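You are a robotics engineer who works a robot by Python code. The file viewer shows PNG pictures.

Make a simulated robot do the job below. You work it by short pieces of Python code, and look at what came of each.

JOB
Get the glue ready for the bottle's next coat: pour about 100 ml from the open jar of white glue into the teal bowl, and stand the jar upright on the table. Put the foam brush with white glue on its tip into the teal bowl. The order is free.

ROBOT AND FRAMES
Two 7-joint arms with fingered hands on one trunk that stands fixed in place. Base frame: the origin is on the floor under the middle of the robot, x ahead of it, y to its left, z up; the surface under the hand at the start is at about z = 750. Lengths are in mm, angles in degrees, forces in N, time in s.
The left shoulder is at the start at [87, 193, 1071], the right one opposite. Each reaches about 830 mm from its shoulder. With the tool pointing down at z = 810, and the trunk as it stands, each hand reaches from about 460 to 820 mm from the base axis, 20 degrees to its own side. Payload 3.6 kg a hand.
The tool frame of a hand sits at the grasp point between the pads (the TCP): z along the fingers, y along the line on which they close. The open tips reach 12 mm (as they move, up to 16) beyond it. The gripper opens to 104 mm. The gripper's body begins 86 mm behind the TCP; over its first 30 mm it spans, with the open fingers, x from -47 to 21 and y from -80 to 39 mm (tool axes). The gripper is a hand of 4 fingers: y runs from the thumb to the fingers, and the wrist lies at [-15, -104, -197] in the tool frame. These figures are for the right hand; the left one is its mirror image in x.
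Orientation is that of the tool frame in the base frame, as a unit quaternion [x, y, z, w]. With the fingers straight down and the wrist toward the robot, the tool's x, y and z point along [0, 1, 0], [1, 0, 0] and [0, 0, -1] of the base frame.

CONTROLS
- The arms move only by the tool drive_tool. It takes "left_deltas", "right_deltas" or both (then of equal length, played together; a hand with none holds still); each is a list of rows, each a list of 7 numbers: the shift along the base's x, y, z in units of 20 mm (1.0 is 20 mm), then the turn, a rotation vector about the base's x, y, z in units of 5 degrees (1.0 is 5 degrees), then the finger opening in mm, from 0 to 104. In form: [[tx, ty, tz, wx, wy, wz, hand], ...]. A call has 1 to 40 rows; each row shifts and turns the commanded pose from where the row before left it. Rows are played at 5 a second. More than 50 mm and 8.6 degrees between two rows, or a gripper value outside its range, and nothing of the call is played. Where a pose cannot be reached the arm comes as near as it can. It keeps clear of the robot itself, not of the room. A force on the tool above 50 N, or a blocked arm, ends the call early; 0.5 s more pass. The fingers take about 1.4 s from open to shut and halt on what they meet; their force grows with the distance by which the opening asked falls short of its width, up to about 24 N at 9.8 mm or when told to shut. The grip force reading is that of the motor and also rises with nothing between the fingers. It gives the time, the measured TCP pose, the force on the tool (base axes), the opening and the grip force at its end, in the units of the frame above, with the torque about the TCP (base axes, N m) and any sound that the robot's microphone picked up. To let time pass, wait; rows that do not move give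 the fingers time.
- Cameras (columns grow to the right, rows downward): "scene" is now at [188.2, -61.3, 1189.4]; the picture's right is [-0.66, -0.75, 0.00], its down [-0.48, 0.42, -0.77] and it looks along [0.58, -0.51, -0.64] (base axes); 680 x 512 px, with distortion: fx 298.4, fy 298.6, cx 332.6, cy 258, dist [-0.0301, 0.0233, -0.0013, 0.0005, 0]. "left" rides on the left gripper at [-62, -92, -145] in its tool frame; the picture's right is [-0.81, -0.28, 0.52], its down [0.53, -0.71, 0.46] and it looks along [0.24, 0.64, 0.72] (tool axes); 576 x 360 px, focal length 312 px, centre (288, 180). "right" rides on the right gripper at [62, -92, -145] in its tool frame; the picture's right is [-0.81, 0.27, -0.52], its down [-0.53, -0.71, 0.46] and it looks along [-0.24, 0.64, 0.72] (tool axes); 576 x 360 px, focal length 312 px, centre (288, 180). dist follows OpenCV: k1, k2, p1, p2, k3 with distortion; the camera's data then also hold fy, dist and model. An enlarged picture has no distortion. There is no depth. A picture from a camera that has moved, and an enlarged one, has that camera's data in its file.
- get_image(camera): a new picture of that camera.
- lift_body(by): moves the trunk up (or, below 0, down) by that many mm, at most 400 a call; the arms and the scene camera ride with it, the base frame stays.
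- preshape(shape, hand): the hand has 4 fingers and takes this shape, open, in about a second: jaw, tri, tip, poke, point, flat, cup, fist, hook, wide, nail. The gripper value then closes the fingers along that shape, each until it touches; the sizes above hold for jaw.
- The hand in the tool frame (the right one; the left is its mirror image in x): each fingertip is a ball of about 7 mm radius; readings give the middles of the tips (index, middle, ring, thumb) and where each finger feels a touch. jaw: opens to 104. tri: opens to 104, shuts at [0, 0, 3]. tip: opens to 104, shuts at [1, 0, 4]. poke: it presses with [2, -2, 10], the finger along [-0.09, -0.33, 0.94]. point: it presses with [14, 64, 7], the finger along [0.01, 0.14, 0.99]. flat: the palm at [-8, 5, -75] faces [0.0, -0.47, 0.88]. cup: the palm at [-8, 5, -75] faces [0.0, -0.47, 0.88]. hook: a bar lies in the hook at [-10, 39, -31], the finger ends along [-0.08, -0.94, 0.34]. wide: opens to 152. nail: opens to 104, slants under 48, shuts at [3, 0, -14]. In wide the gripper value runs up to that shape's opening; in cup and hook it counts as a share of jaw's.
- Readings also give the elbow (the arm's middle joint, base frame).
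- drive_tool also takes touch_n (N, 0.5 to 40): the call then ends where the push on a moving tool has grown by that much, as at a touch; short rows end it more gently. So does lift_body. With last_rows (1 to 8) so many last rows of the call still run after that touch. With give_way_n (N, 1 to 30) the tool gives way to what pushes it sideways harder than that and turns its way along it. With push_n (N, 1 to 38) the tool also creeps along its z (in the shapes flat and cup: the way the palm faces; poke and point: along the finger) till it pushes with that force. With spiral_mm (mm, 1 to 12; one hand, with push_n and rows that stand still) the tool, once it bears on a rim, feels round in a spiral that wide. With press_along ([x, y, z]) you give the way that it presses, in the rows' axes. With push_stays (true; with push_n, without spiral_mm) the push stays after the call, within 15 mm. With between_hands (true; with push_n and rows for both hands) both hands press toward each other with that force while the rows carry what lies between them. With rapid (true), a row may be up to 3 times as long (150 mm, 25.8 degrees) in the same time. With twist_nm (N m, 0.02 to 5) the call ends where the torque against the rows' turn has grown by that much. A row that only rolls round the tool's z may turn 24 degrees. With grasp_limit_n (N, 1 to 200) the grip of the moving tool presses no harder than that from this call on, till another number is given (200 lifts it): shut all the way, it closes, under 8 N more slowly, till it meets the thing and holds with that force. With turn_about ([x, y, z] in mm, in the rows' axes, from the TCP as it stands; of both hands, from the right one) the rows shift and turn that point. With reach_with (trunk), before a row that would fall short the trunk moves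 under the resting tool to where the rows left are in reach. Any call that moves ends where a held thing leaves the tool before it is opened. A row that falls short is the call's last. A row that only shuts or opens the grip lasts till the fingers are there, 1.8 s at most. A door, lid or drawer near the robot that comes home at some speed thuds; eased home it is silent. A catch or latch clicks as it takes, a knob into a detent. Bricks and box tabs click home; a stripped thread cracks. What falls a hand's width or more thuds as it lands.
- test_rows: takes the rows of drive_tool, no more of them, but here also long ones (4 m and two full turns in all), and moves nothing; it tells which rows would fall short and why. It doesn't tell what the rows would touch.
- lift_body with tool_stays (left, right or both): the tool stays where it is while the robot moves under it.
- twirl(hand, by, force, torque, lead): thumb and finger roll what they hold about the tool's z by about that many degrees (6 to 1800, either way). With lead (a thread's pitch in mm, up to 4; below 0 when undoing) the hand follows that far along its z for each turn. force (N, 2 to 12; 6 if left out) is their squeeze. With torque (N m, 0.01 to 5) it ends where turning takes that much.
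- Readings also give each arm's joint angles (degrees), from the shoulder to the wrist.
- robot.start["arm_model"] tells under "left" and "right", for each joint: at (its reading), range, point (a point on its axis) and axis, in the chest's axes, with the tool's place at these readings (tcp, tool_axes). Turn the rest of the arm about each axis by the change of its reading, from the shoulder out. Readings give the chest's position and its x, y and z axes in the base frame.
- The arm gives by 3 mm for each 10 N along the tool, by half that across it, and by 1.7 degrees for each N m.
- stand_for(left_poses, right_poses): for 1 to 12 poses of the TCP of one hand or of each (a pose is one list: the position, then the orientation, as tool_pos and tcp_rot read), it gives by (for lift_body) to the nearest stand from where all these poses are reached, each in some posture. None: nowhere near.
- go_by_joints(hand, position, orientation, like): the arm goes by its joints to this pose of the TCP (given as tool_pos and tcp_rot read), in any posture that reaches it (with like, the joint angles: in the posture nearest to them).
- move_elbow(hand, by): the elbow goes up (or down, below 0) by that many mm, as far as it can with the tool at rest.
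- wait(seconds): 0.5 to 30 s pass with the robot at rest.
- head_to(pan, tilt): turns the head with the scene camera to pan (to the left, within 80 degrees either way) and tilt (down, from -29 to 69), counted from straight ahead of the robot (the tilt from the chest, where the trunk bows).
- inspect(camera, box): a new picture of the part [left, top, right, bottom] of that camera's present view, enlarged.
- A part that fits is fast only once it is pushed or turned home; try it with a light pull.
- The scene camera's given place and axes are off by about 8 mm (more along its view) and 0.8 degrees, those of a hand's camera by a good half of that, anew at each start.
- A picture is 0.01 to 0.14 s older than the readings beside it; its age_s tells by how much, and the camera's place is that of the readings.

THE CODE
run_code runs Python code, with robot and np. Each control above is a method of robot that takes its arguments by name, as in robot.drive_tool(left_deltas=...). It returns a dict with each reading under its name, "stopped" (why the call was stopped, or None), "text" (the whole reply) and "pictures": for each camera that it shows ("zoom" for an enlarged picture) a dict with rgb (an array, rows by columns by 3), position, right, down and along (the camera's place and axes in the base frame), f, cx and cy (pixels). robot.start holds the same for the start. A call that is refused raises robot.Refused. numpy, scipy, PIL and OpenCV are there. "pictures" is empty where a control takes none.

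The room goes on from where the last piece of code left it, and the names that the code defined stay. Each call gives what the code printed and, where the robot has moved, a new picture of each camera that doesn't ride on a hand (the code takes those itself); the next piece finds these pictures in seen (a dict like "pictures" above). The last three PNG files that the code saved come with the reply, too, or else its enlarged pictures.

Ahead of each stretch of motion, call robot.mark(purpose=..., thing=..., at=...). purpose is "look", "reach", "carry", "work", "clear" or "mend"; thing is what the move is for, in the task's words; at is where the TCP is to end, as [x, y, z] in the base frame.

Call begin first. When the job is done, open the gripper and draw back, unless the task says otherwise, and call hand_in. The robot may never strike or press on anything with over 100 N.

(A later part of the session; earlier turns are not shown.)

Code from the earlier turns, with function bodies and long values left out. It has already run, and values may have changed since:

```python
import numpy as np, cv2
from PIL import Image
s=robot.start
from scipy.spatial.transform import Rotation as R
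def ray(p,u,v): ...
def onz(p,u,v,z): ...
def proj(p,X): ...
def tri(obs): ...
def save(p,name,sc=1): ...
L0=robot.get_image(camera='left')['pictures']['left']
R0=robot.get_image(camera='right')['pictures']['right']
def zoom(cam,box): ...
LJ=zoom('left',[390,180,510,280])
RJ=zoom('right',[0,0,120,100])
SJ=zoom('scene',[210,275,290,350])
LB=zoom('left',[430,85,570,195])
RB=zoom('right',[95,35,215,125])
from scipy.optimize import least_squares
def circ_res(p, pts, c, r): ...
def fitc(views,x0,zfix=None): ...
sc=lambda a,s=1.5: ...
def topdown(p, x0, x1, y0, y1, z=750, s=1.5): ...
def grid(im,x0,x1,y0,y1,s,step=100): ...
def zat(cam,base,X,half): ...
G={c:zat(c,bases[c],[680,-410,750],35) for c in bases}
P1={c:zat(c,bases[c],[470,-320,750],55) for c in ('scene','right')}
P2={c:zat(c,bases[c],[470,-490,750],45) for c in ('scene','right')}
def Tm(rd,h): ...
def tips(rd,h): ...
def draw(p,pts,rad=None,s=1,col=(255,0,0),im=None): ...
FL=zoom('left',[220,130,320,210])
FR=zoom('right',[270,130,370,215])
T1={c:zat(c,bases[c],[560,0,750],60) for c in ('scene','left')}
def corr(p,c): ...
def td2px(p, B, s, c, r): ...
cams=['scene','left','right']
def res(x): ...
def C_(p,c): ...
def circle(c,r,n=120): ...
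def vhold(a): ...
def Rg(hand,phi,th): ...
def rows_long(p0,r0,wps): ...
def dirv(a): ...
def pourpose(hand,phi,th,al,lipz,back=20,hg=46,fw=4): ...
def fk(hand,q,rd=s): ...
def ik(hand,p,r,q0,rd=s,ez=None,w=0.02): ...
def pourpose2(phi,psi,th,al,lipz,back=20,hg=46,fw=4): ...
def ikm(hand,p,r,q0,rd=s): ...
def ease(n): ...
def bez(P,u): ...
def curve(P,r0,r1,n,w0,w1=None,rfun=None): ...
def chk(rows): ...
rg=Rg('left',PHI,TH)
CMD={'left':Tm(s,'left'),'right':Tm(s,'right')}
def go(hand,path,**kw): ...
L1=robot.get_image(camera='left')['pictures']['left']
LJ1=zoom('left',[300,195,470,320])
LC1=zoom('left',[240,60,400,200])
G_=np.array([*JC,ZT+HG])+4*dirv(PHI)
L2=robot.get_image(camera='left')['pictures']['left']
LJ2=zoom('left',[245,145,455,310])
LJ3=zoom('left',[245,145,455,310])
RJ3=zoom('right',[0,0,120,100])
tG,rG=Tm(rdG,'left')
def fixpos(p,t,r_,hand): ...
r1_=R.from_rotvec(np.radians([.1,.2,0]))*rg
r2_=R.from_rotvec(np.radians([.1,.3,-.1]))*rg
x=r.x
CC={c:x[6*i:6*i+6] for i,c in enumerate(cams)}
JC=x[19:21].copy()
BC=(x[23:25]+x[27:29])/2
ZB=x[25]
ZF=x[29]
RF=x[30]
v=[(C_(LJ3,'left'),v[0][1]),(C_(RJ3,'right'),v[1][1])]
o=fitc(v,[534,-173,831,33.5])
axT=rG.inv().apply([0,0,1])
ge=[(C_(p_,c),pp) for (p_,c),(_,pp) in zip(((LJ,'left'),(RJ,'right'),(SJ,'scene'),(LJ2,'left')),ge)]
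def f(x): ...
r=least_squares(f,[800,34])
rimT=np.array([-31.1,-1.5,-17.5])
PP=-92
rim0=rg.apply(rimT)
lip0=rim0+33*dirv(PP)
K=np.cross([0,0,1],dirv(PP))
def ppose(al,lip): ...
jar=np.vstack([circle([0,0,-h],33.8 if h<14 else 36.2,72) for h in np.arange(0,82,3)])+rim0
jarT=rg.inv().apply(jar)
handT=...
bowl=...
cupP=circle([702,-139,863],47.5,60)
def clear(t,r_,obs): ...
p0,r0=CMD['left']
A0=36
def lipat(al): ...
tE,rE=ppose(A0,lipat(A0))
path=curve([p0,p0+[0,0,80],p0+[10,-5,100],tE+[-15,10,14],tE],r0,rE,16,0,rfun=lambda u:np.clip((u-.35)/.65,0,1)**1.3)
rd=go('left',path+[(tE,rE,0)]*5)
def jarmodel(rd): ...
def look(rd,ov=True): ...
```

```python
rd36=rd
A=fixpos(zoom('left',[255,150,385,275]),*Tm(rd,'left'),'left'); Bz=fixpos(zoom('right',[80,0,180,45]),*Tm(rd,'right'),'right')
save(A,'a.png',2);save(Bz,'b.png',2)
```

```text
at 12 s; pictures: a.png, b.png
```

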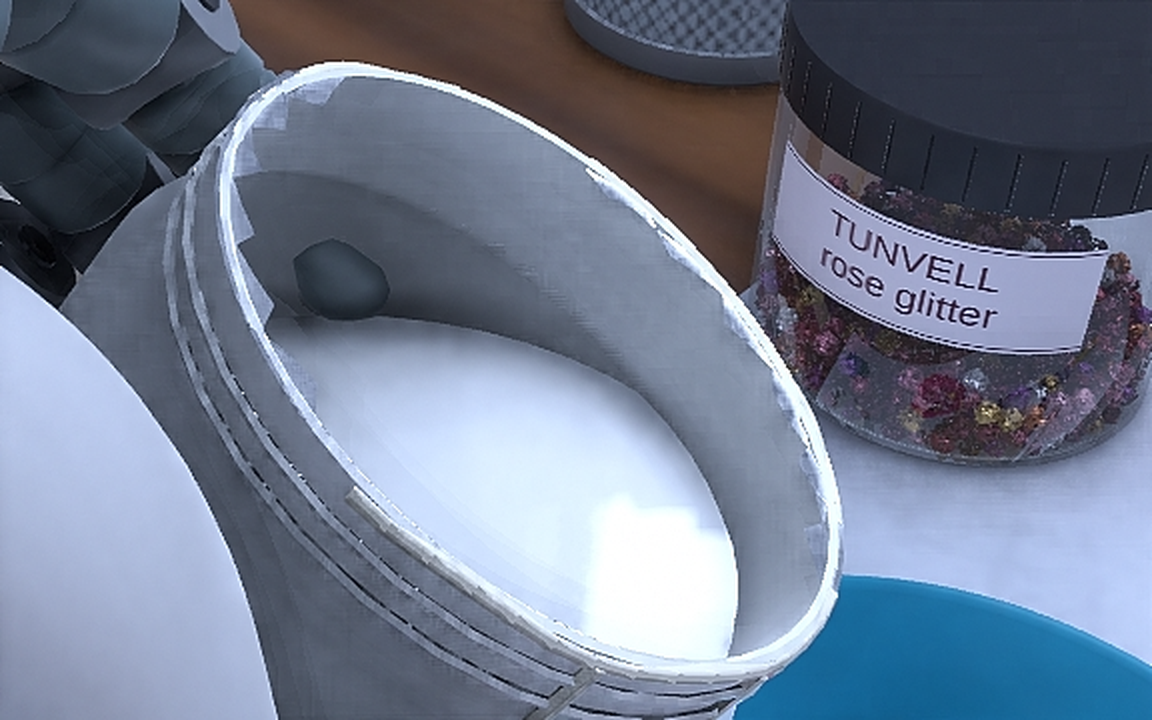

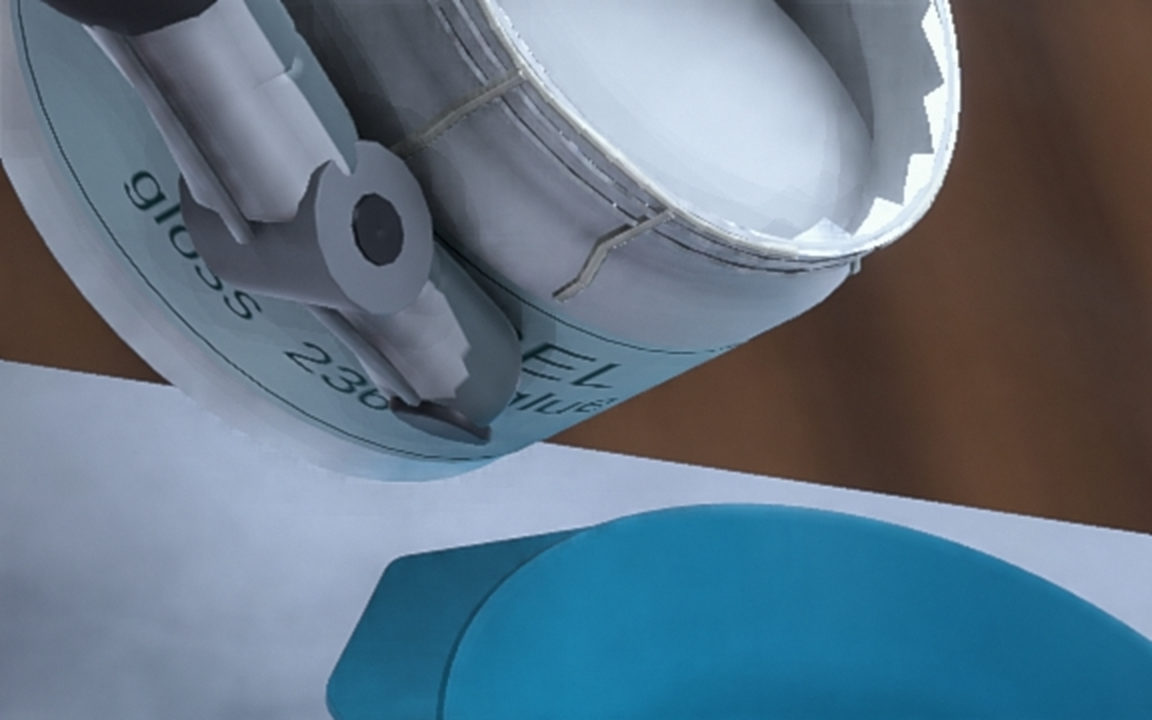

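```python
def fitjar(obs,t,r_,show=True):
    # obs: (pic, pts, depth below rim, radius)
    def pose(y):
        Rj=R.from_rotvec(np.radians([y[3],y[4],0]))
        M=r_*rg.inv()*Rj; c=t+r_.apply(rimT+y[:3]); return c,M
    def f(y):
        c,M=pose(y); out=[]
        for p_,pp,dz,rad in obs:
            P=proj(p_,c+M.apply(circle([0,0,-dz],rad,1440)))
            k=np.linalg.norm(c-p_['position'])/p_['f']
            out+=[np.linalg.norm(P-q,axis=1).min()*k for q in pp]
        return np.array(out+list(y[:3]*.05))
    o=least_squares(f,np.zeros(5),diff_step=None,x_scale=1,jac='3-point') ; c,M=pose(o.x); a=M.apply([0,0,1])
    print('d',o.x,'rms',np.sqrt(np.mean(o.fun**2)).round(2),'tilt',np.degrees(np.arccos(a[2])).round(1),'az',np.degrees(np.arctan2(a[1],a[0])).round(1),'centre',c)
    return c,M
oA=(C_(A,'left'),sc([(218,200),(235,120),(280,80),(345,61),(450,84),(590,158),(700,255),(790,370),(835,475),(842,560),(820,625),(770,668),(690,679),(600,663),(480,595),(350,495),(280,395),(235,290)],2),0,33.45)
oB=(C_(Bz,'right'),sc([(480,5),(530,75),(600,150),(680,214),(770,252),(850,258),(910,228),(950,155),(961,80),(950,10)],2),0,33.45)
oC=(C_(Bz,'right'),sc([(19,10),(42,95),(100,215),(190,325),(290,407),(380,449),(450,461)],2),68.3,36.1)
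oD=(C_(Bz,'right'),sc([(440,242),(520,297),(600,335),(680,352),(720,348)],2),25.7,36.1)
t36,r36=Tm(rd36,'left')
fitjar([oA],t36,r36);cJ,MJ=fitjar([oA,oB,oC,oD],t36,r36)
# same fit on the picture taken while it stood on the table
fitjar([(C_(LJ3,'left'),v[0][1],0,33.45)],tG,rG);
```

```text
d [ 1.4  0.5 -1.  -3.5 -1.9] rms 0.22 tilt 32.4 az -95.3 centre [ 608.5 -238.9  899.3]
d [ 0.7 -1.3 -4.2 -2.7 -1. ] rms 0.45 tilt 33.2 az -93.7 centre [ 605.8 -238.3  901.9]
d [ 0.2 -0.4  0.4 -1.  -0.5] rms 0.26 tilt 0.7 az 108.1 centre [ 532.6 -173.5  831.6]
at 12 s; pictures: none, as the robot has not moved
```

```python
def tilt(als): return [(*ppose(a,lipat(a-2)),0) for a in als]
als=[38,41,44,47,49.5,52,54,55.5,57,58.5,60,61,62,63,63.5,64]
path=tilt(als)
robot.mark(purpose='work',thing='pour white glue from the jar into the teal bowl',at=[float(v) for v in path[-1][0]])
rd=go('left',path+[path[-1]]*3); print(rd.get('left_mean force'),rd['left_touch'])
V=look(rd,ov=False)
```

```text
t 16.2 stop None pos [ 611.2 -229.4  858.8] err [-0.5 -1.5  1.9] [-0.   0.   0.1] F [0.2, 0.3, -1.8] T [-0.01, -0.01, 0.0] w 61.7 14.8 q [114.5, -18.1, -90.7, 62.5, 23.6, -81.7, 95.9] elbow [370.8, 67.4, 1020.0]
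[-0.29, -0.25, -2.12] [[-6.5, 34.9, 0.1], [11.4, 35.3, 4.2], [27.9, 35.0, 0.7], [-0.5, -34.6, 3.5]]
at 16 s; pictures: scene, a.png, b.png, c.png
```

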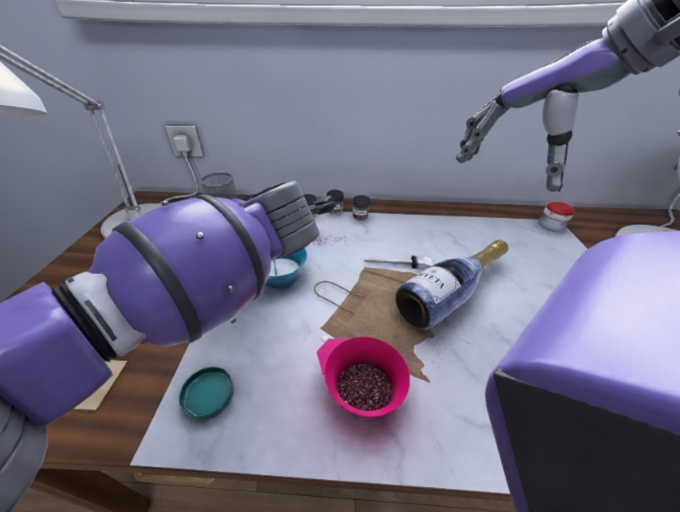

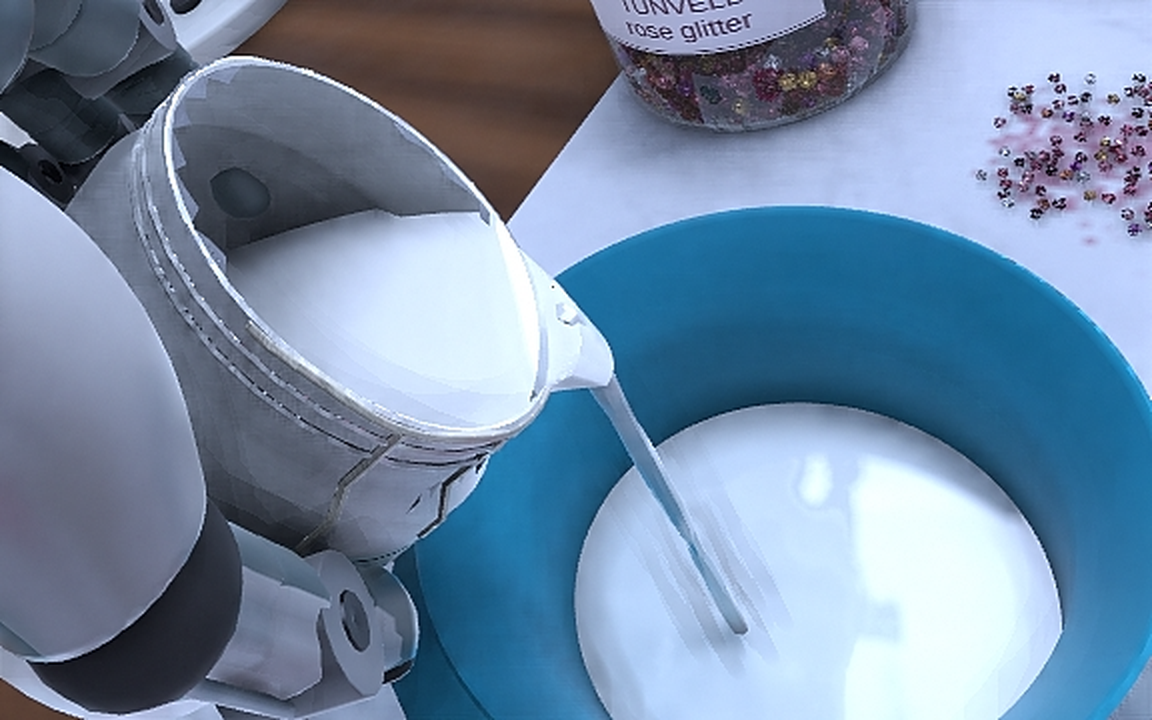

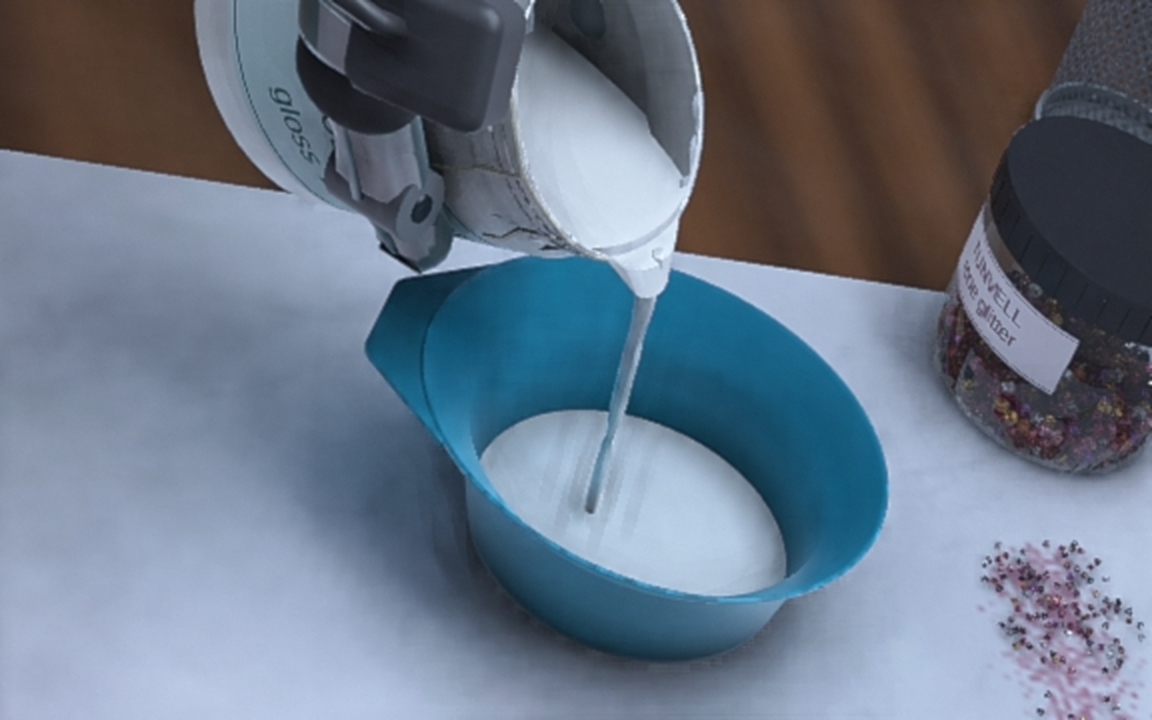

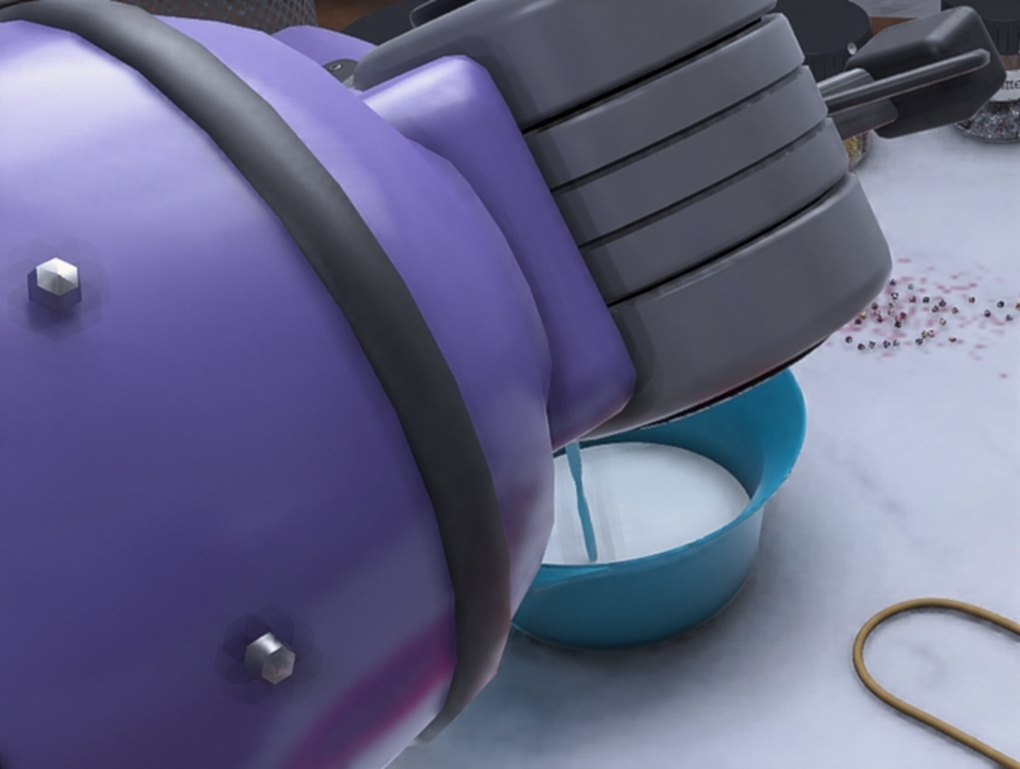

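```python
def edge_pts(q,azs,z0):
    # walk from the glue out over the bowl's wall; find white-to-teal crossing
    im=q['rgb'].astype('f4'); sat=(im[...,2]-im[...,0])/(im[...,2]+1); out=[]
    for a in azs:
        rr=np.arange(30,58,.1); P=proj(q,np.array([*BC,z0])+rr[:,None]*dirv(a))
        if (P<1).any() or (P[:,0]>im.shape[1]-2).any() or (P[:,1]>im.shape[0]-2).any(): continue
        sv=cv2.remap(sat,P[None,:,0].astype('f4'),P[None,:,1].astype('f4'),cv2.INTER_LINEAR)[0]
        rv=cv2.remap(im[...,0],P[None,:,0].astype('f4'),P[None,:,1].astype('f4'),cv2.INTER_LINEAR)[0]
        if sv[:20].max()>.35 or sv[-10:].min()<.55: continue
        i=np.argmax(sv>.55); hi=rv[max(0,i-25)]; lo=rv[min(len(rv)-1,i+15)]
        j=max(0,i-25)+np.argmax(rv[max(0,i-25):]<(hi+lo)/2); out.append(P[j])
    return np.array(out)
def level(V,z0=762,names_=('left','right','scene')):
    views=[]
    for q,cn in zip(V,names_):
        q=C_(q,cn); d=BC-q['position'][:2]; a0=np.degrees(np.arctan2(d[1],d[0]))
        P=edge_pts(q,a0+np.arange(-70,71,5),z0)
        if len(P)>3: views.append((q,P,cn))
    f=lambda y,vs:np.concatenate([circ_res(q,P,np.array([*BC,y[0]]),y[1]) for q,P,_ in vs])
    o=least_squares(f,[z0,42],args=(views,),loss='soft_l1',f_scale=.4); z,r_=o.x
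    vol=lambda z,r_:np.pi*(z-ZF)*(RF**2+RF*r_+r_**2)/3000
    print('all',o.x.round(2),'ml',round(vol(z,r_),1),'res',np.median(abs(o.fun)).round(2),[(cn,len(P)) for _,P,cn in views])
    for vw in views:
        o1=least_squares(f,[z0,42],args=([vw],),loss='soft_l1',f_scale=.4); print(vw[2],o1.x.round(2),round(vol(*o1.x),1))
    return views
vs=level(V)
rd=robot.wait(seconds=1.5);print(rd['time'],rd['left_wrist_force'],rd.get('left_mean force'),rd['left_tool_pos'])
V2=look(rd,ov=False); vs=level(V2)
```

```text
all [762.2  41.1] ml 45.5 res 0.25 [('left', 27), ('right', 27), ('scene', 8)]
left [761.1  41.5] 40.0
right [761.9  41.6] 44.2
scene [761.9  41.3] 44.0
17.8 [-0.2, -0.3, -1.2] [0.15, 0.16, -1.63] [611.2, -229.3, 858.8]
all [764.1  41.5] ml 55.7 res 0.26 [('left', 29), ('right', 29), ('scene', 8)]
left [762.4  42.2] 48.0
right [763.6  42.1] 54.1
scene [763.7  41.7] 53.9
at 18 s; pictures: scene, a.png, b.png, c.png
```

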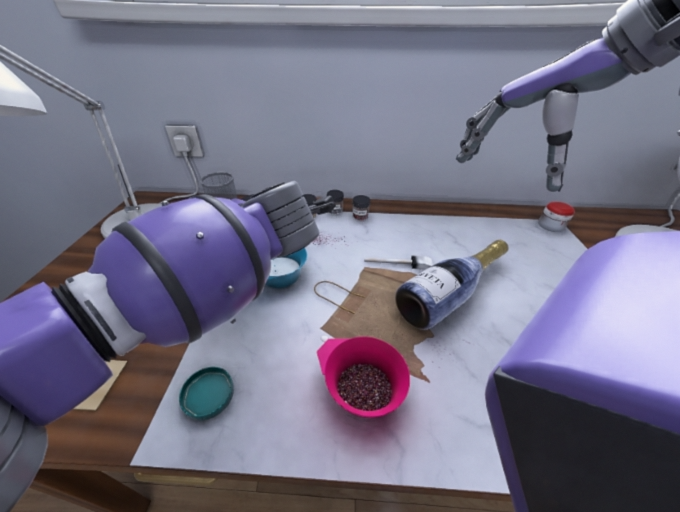

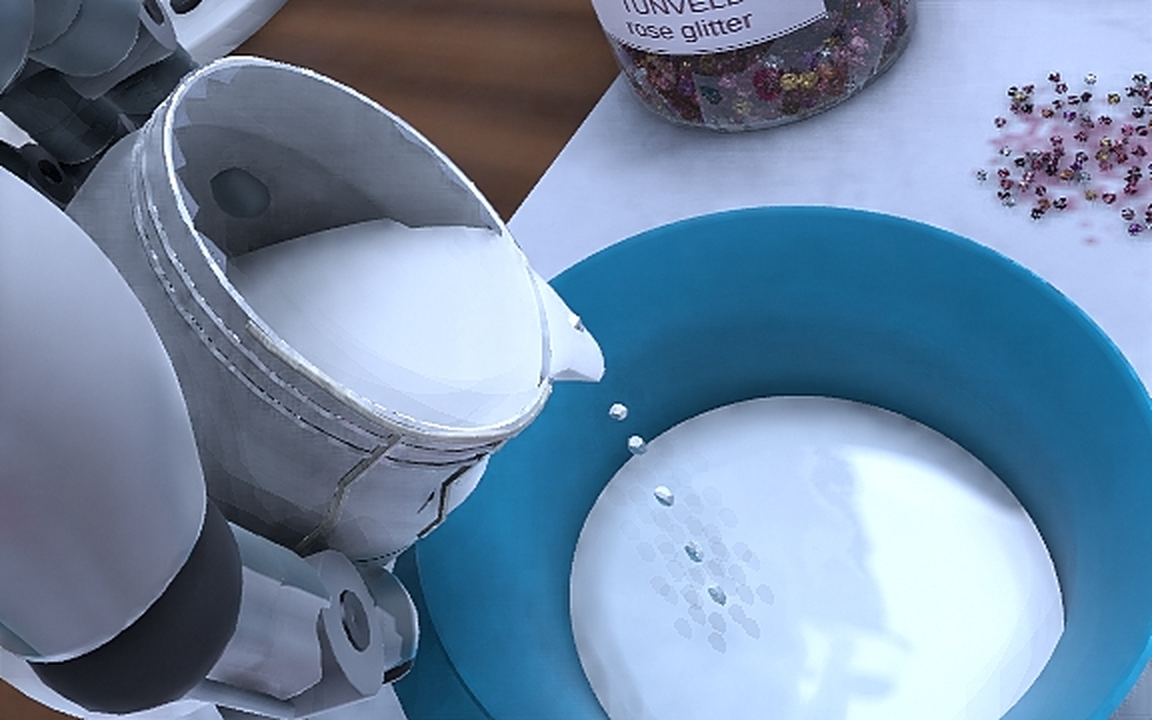

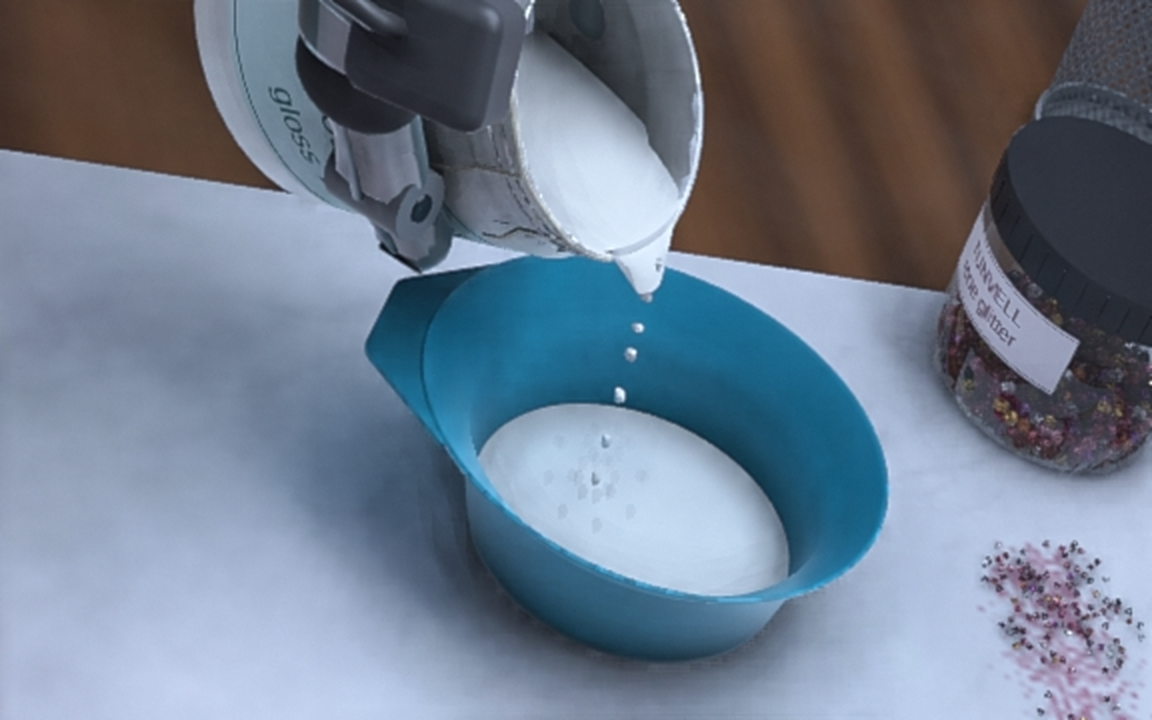

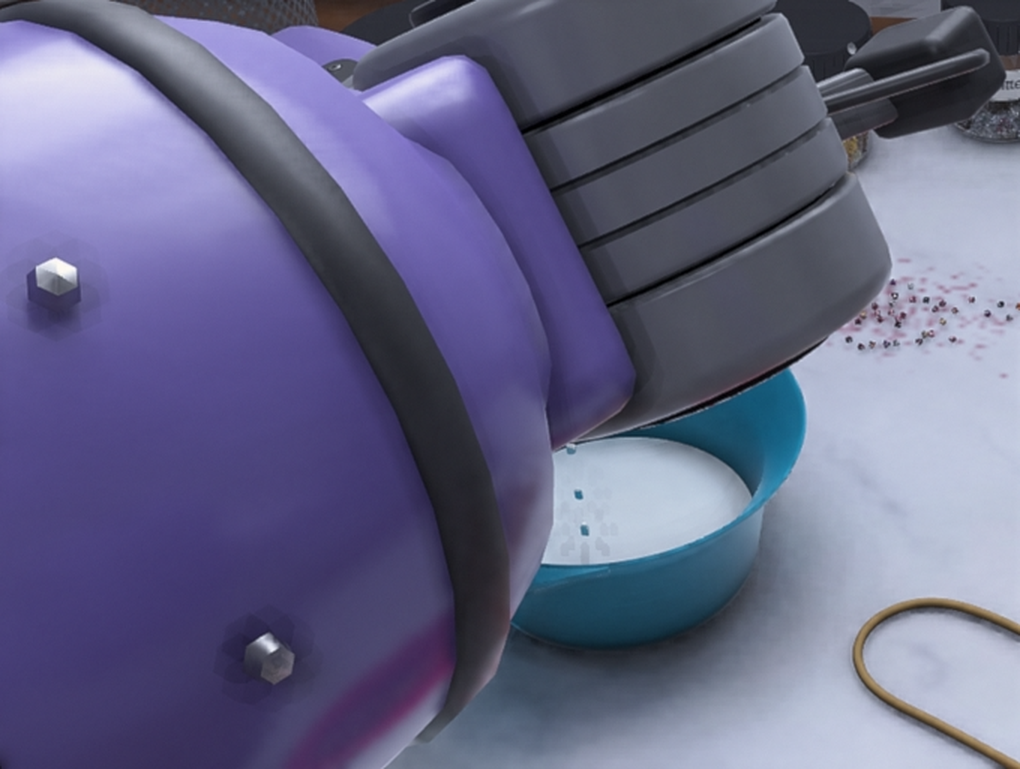

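```python
def lipat(al):
    back=np.interp(al,[0,45,62,72],[26,24,18,22]); z=np.interp(al,[0,20,35,45,55,65,75],[905,896,881,867,854,844,836])
    return np.array([*BC,z])-back*dirv(PP)+[-3,0,0]
path=tilt([65.5,67,68.5,70,71,72])
tt=robot.test_rows(left_deltas=rows_long(*CMD['left'],path+tilt([74,76])));print(tt['text'])
print([clear(t,r_,bowl) for t,r_,_ in path])
robot.mark(purpose='work',thing='pour white glue from the jar into the teal bowl',at=[float(v) for v in path[-1][0]])
rd=go('left',path+[path[-1]]*8); print(rd.get('left_mean force'))
V3=look(rd,ov=False); vs=level(V3,768)
```

```text
every row is in reach
left fingertips at the last pose, as now bent (base frame): [[649.0, -231.0, 866.0], [649.0, -213.0, 868.0], [646.0, -198.0, 873.0], [576.0, -231.0, 839.0]]
[(np.float64(15.7), np.float64(29.0)), (np.float64(16.2), np.float64(28.4)), (np.float64(16.9), np.float64(28.2)), (np.float64(17.6), np.float64(27.9)), (np.float64(18.0), np.float64(27.8)), (np.float64(18.3), np.float64(27.6))]
t 20.7 stop None pos [ 612.  -227.8  858. ] err [ 0.3 -1.3  2.1] [ 0.  -0.   0.1] F [0.1, -0.1, -1.9] T [-0.04, 0.0, 0.02] w 61.7 14.5 q [115.4, -22.6, -92.4, 56.1, 24.6, -83.6, 89.7] elbow [357.4, 47.5, 1026.0]
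[-0.02, 0.06, -1.39]
all [769.7  43. ] ml 88.2 res 0.23 [('left', 29), ('right', 29), ('scene', 8)]
left [770.4  42.8] 91.5
right [769.5  43. ] 87.5
scene [769.9  42.3] 88.1
at 21 s; pictures: scene, a.png, b.png, c.png
```

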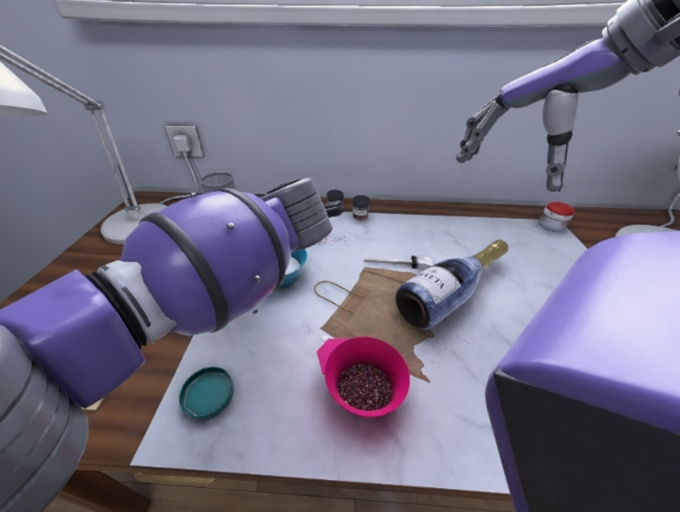

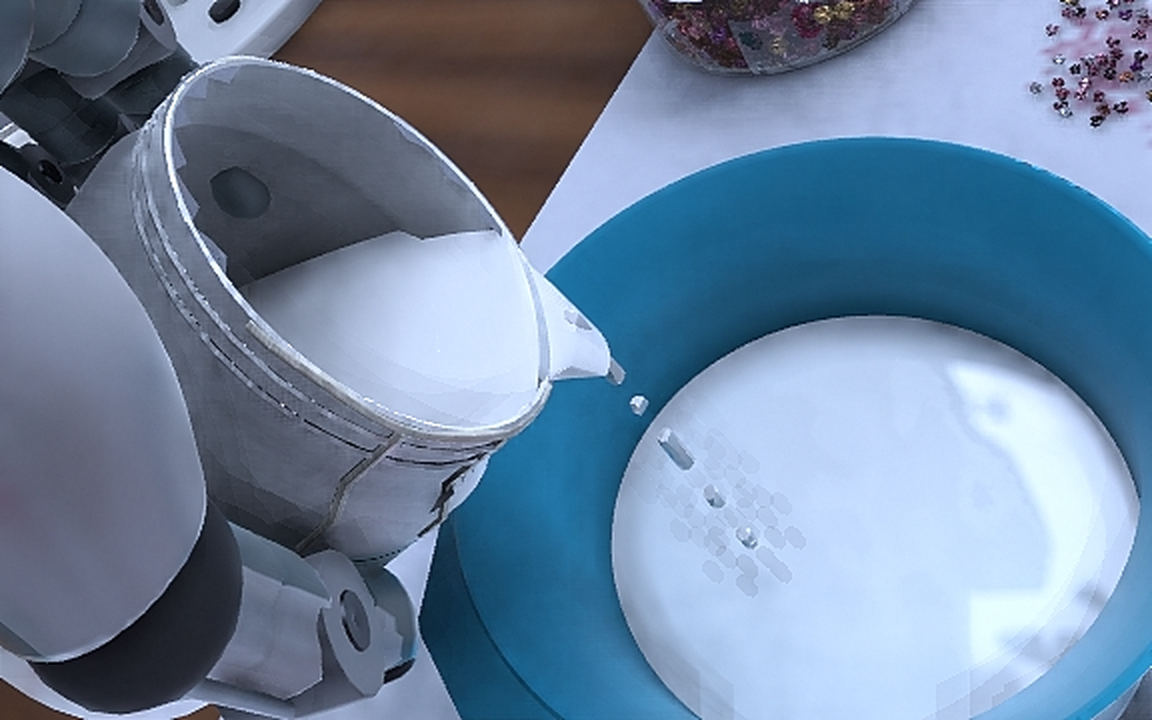

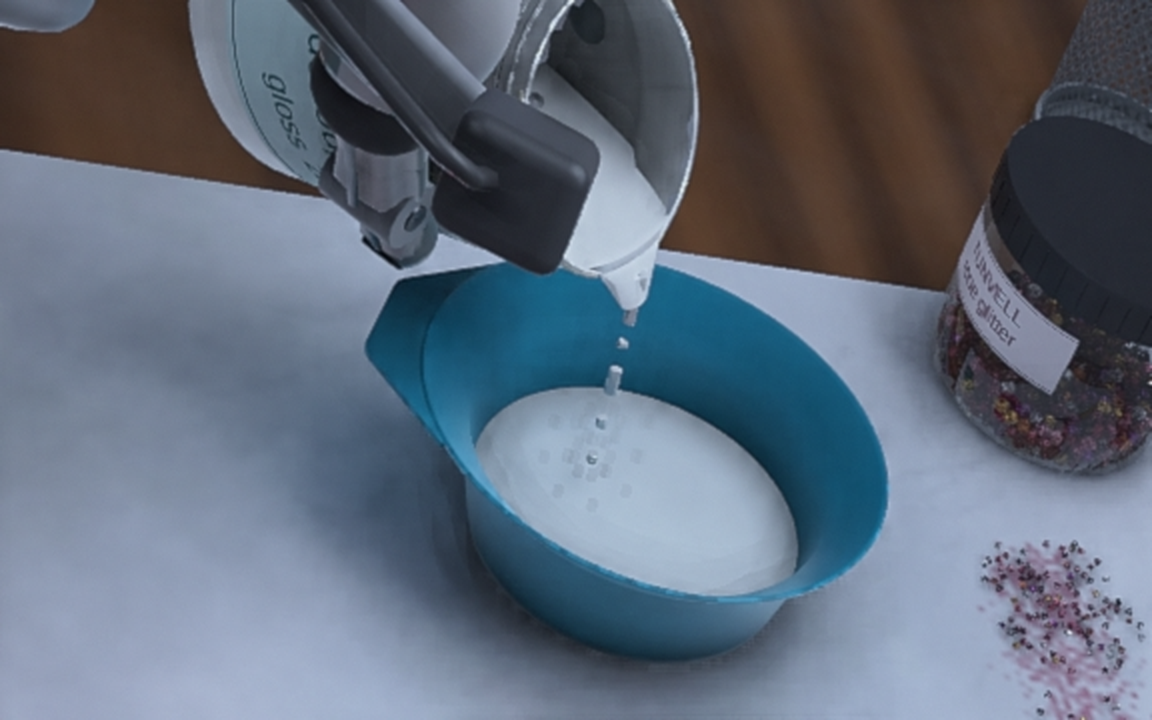

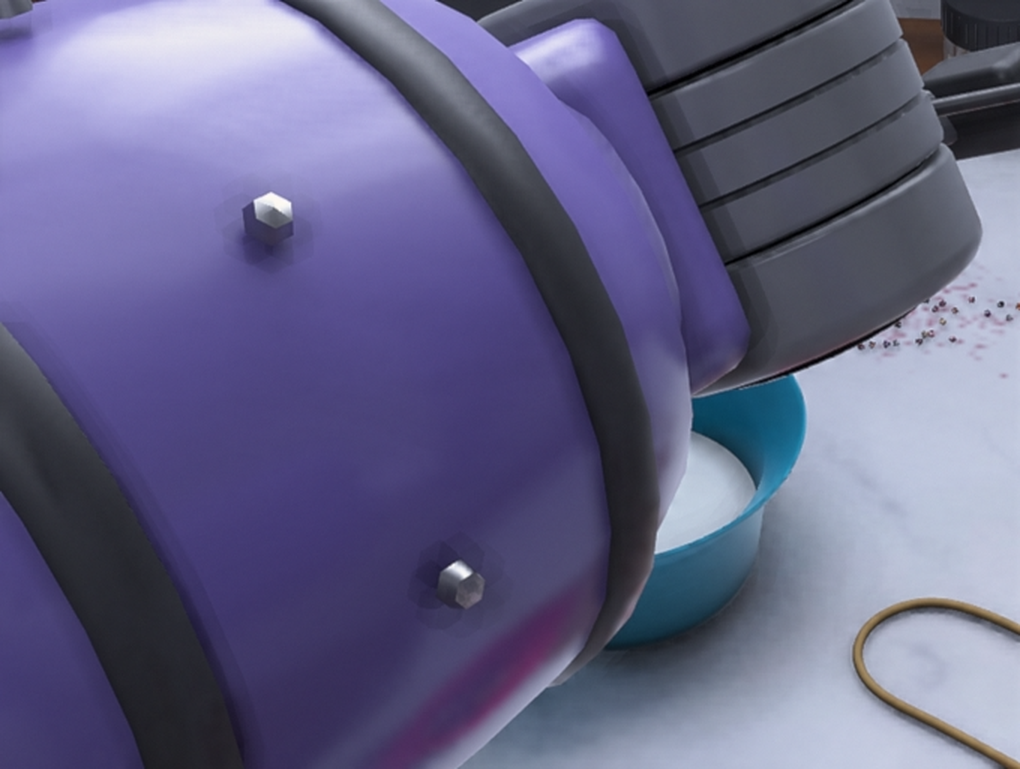

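```python
def quick():
    b=zoom('right',[60,0,230,125]); fixpos(b,*Tm(s,'right'),'right'); q=C_(b,'right'); d=BC-q['position'][:2]; a0=np.degrees(np.arctan2(d[1],d[0]))
    P=edge_pts(q,a0+np.arange(-70,71,5),771)
    rz=lambda z:43.0+(z-769.6)*.25
    o=least_squares(lambda y:circ_res(q,P,np.array([*BC,y[0]]),rz(y[0])),[771.],loss='soft_l1',f_scale=.4); z=o.x[0]
    return 88+np.pi*(z-769.6)*((43+rz(z))/2)**2/1000
path=tilt([73,74])
rd=go('left',path+[path[-1]]*5)
for i in range(5):
    ml=quick(); print(ml)
    if ml>=97.5: break
    rd=robot.wait(seconds=.6)
back=tilt([71,66,60,54,48,43,39,36])
robot.mark(purpose='work',thing='tip the jar of white glue back to stop the pour',at=[float(v) for v in back[-1][0]])
rd=go('left',back+[back[-1]]*5); print(rd.get('left_mean force'))
V4=look(rd,ov=False); vs=level(V4,771); print(quick())
```

```text
t 22.4 stop None pos [ 611.4 -226.5  857.6] err [-0.3 -0.2  1.8] [-0.1  0.1  0.5] F [-0.6, 0.0, -1.1] T [-0.01, 0.0, 0.01] w 61.7 15.4 q [115.6, -23.7, -92.8, 54.1, 24.9, -84.3, 88.1] elbow [357.2, 41.3, 1027.3]
97.0578591655615
98.79403744278174
t 25.6 stop None pos [ 613.  -222.7  871. ] err [ 1.1 -0.8  0.9] [-0.1  0.1  0.2] F [0.1, 0.4, -1.0] T [0.04, 0.0, -0.02] w 61.7 15.0 q [109.2, -3.3, -86.2, 80.9, 17.2, -71.2, 117.5] elbow [385.0, 145.9, 991.7]
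[0.22, 0.13, -1.18]
all [771.8  44.4] ml 103.0 res 0.22 [('left', 21), ('right', 29), ('scene', 20)]
left [771.9  44.8] 104.7
right [772.5  43.7] 105.4
scene [773.   42.7] 105.9
104.69547526041107
at 26 s; pictures: scene, a.png, b.png, c.png
```

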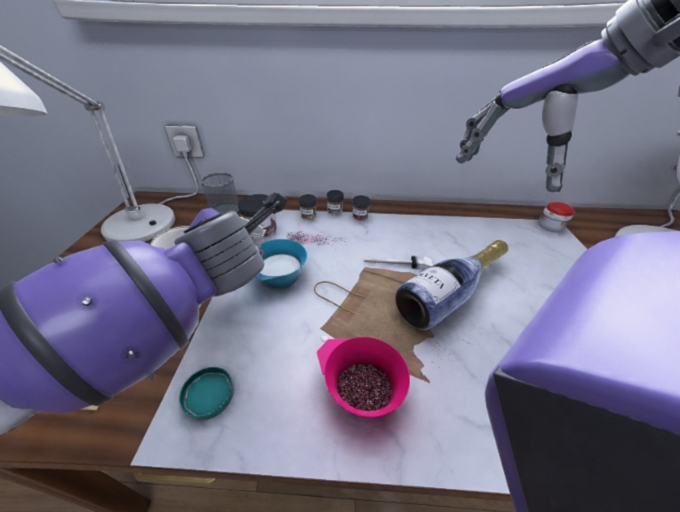

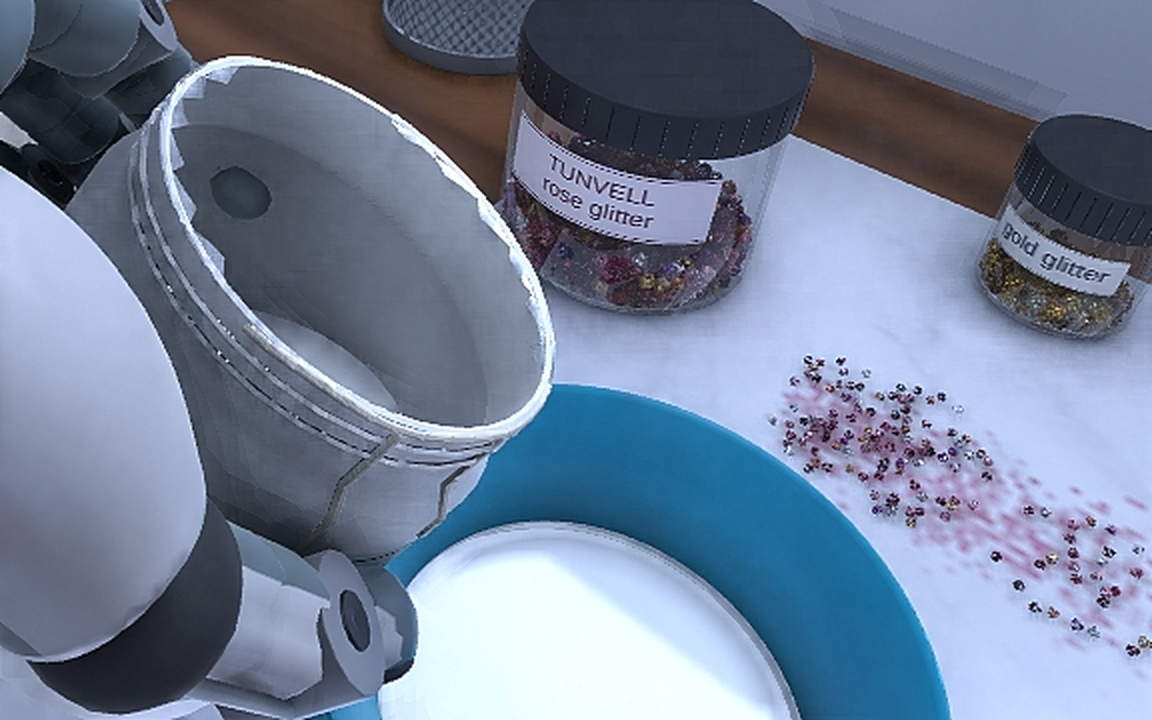

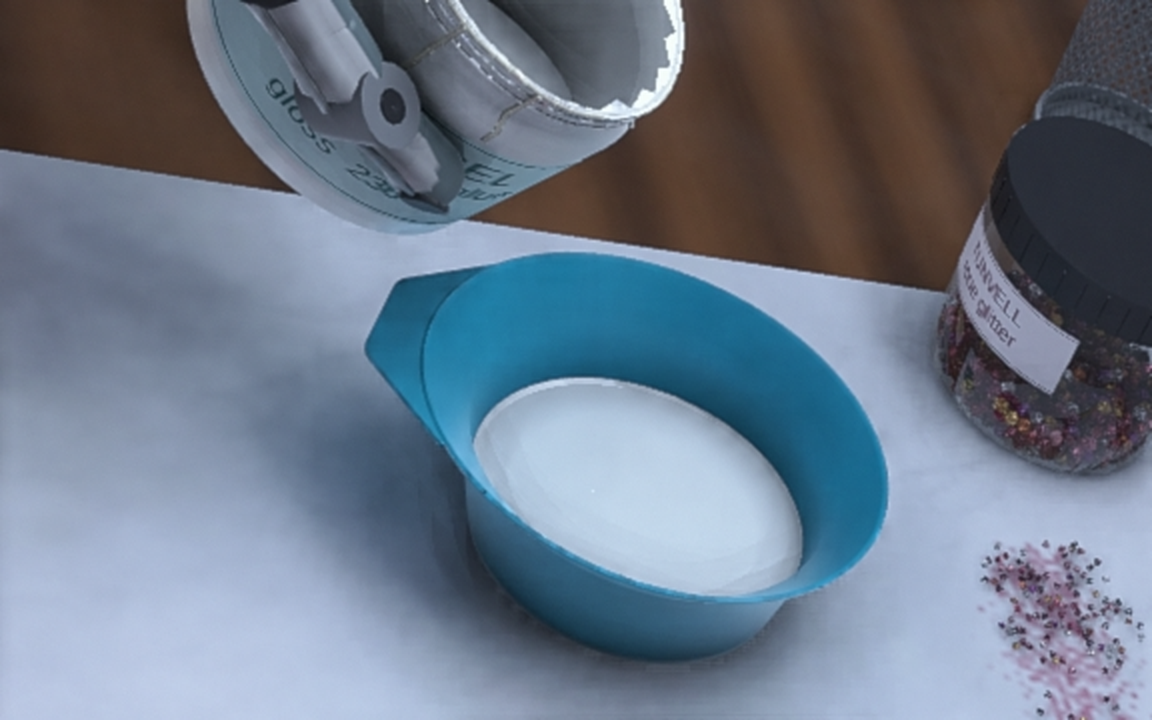

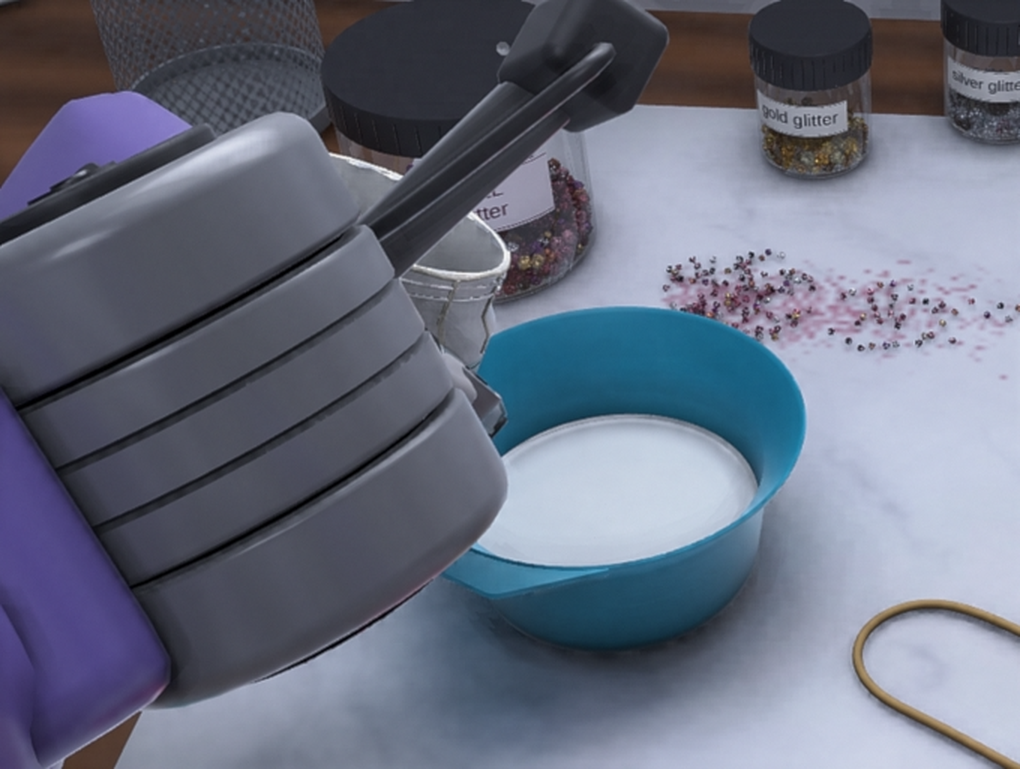

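```python
rS=R.from_rotvec(np.radians([2.6,1.2,0]))*rg
PS=G_+[0,0,7]
p0,r0=CMD['left']
path=curve([p0,p0+[-15,10,14],PS+[10,-5,92],PS+[0,0,70],PS],r0,rS,16,0,rfun=lambda u:1-np.clip((.68-u)/.68,0,1)**1.3)
print(min(clear(t,r_,bowl)[0] for t,r_,_ in path),chk(rows_long(p0,r0,path)))
robot.mark(purpose='carry',thing='open jar of white glue',at=[float(v) for v in G_])
rd=go('left',path)
rd=go('left',[(PS-[0,0,d],rS,0) for d in (2,4,5.5,7,8.5,10,11.5)],touch_n=2.5);print(rd['text'])
b=zoom('right',[0,0,120,100]);save(b,'a.png',1.5);save(zoom('scene',[170,265,300,375]),'b.png',1.5)
```

```text
13.8 (16, np.float64(12.5), np.float64(4.1))
t 29.1 stop None pos [ 535.1 -177.7  802.8] err [-0.3 -1.1 -0.1] [ 0.   0.2 -0.2] F [0.1, 0.0, -1.3] T [0.01, 0.01, 0.03] w 61.4 15.4 q [82.9, 15.3, -83.2, 102.8, -14.9, -56.4, 148.8] elbow [320.4, 249.9, 870.2]
t 31.0 stop stopped in row 7 (left hand): the force on the tool changed by as much as was asked; the commanded pose now lies on the row's line, as far along as the tool got pos [ 535.5 -177.9  796.7] err [ 0.1 -1.3  5.3] [ 0.2  0.2 -0.1] F [-0.4, -0.2, 0.9] T [0.02, -0.06, -0.01] w 61.4 15.0 q [79.8, 14.9, -80.7, 101.7, -16.3, -54.8, 146.4] elbow [310.7, 244.0, 858.8]
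time: 31.0
left_tool_pos: [535.5, -177.9, 796.7]
left_tcp_rot: [0.478, 0.684, -0.319, 0.45]
left_wrist_force: [-0.4, -0.2, 0.9]
left_ft_torque: [0.02, -0.06, -0.01]
left_grip_width: 61.4
left_finger_force: 15.0
left_shape: jaw
left_fingertips: [[-7.5, 38.3, 4.6], [11.0, 39.9, 4.3], [26.1, 40.1, 0.0], [-1.4, -39.8, 3.2]]
left_touch: [[-7.0, 35.3, -0.4], [11.0, 34.8, 4.2], [27.8, 34.9, 1.0], [-2.0, -35.9, 2.7]]
left_joint angles: [79.8, 14.9, -80.7, 101.7, -16.3, -54.8, 146.4]
left_elbow: [310.7, 244.0, 858.8]
right_tool_pos: [321.3, -483.0, 1029.4]
right_tcp_rot: [0.707, 0.707, 0.0, 0.0]
right_wrist_force: [-0.8, 0.6, -0.3]
right_ft_torque: [0.01, 0.03, -0.02]
right_grip_width: 103.7
right_finger_force: 0.1
right_shape: jaw
right_fingertips: [[6.1, 58.2, 3.3], [-11.1, 59.1, 4.2], [-28.5, 59.4, -0.1], [-0.4, -60.0, 2.1]]
right_joint angles: [2.6, 68.5, 84.4, 116.5, 89.4, -106.2, 5.2]
right_elbow: [42.1, -492.2, 997.3]
left joints allow a turn about the tool's z of: [60.0, -130.0]
trunk travel left (down, up): [-301.0, 235.0]
chest position: [70.4, 0.4, 1081.7]
chest axes: [[0.827, 0.0, -0.5622], [0.0, 1.0, 0.0], [0.5622, 0.0, 0.827]]
head pan, tilt: [-41.1, 39.8]
stopped in row 7 (left hand): the force on the tool changed by as much as was asked; the commanded pose now lies on the row's line, as far along as the tool got
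at 31 s; pictures: scene, a.png, b.png
```

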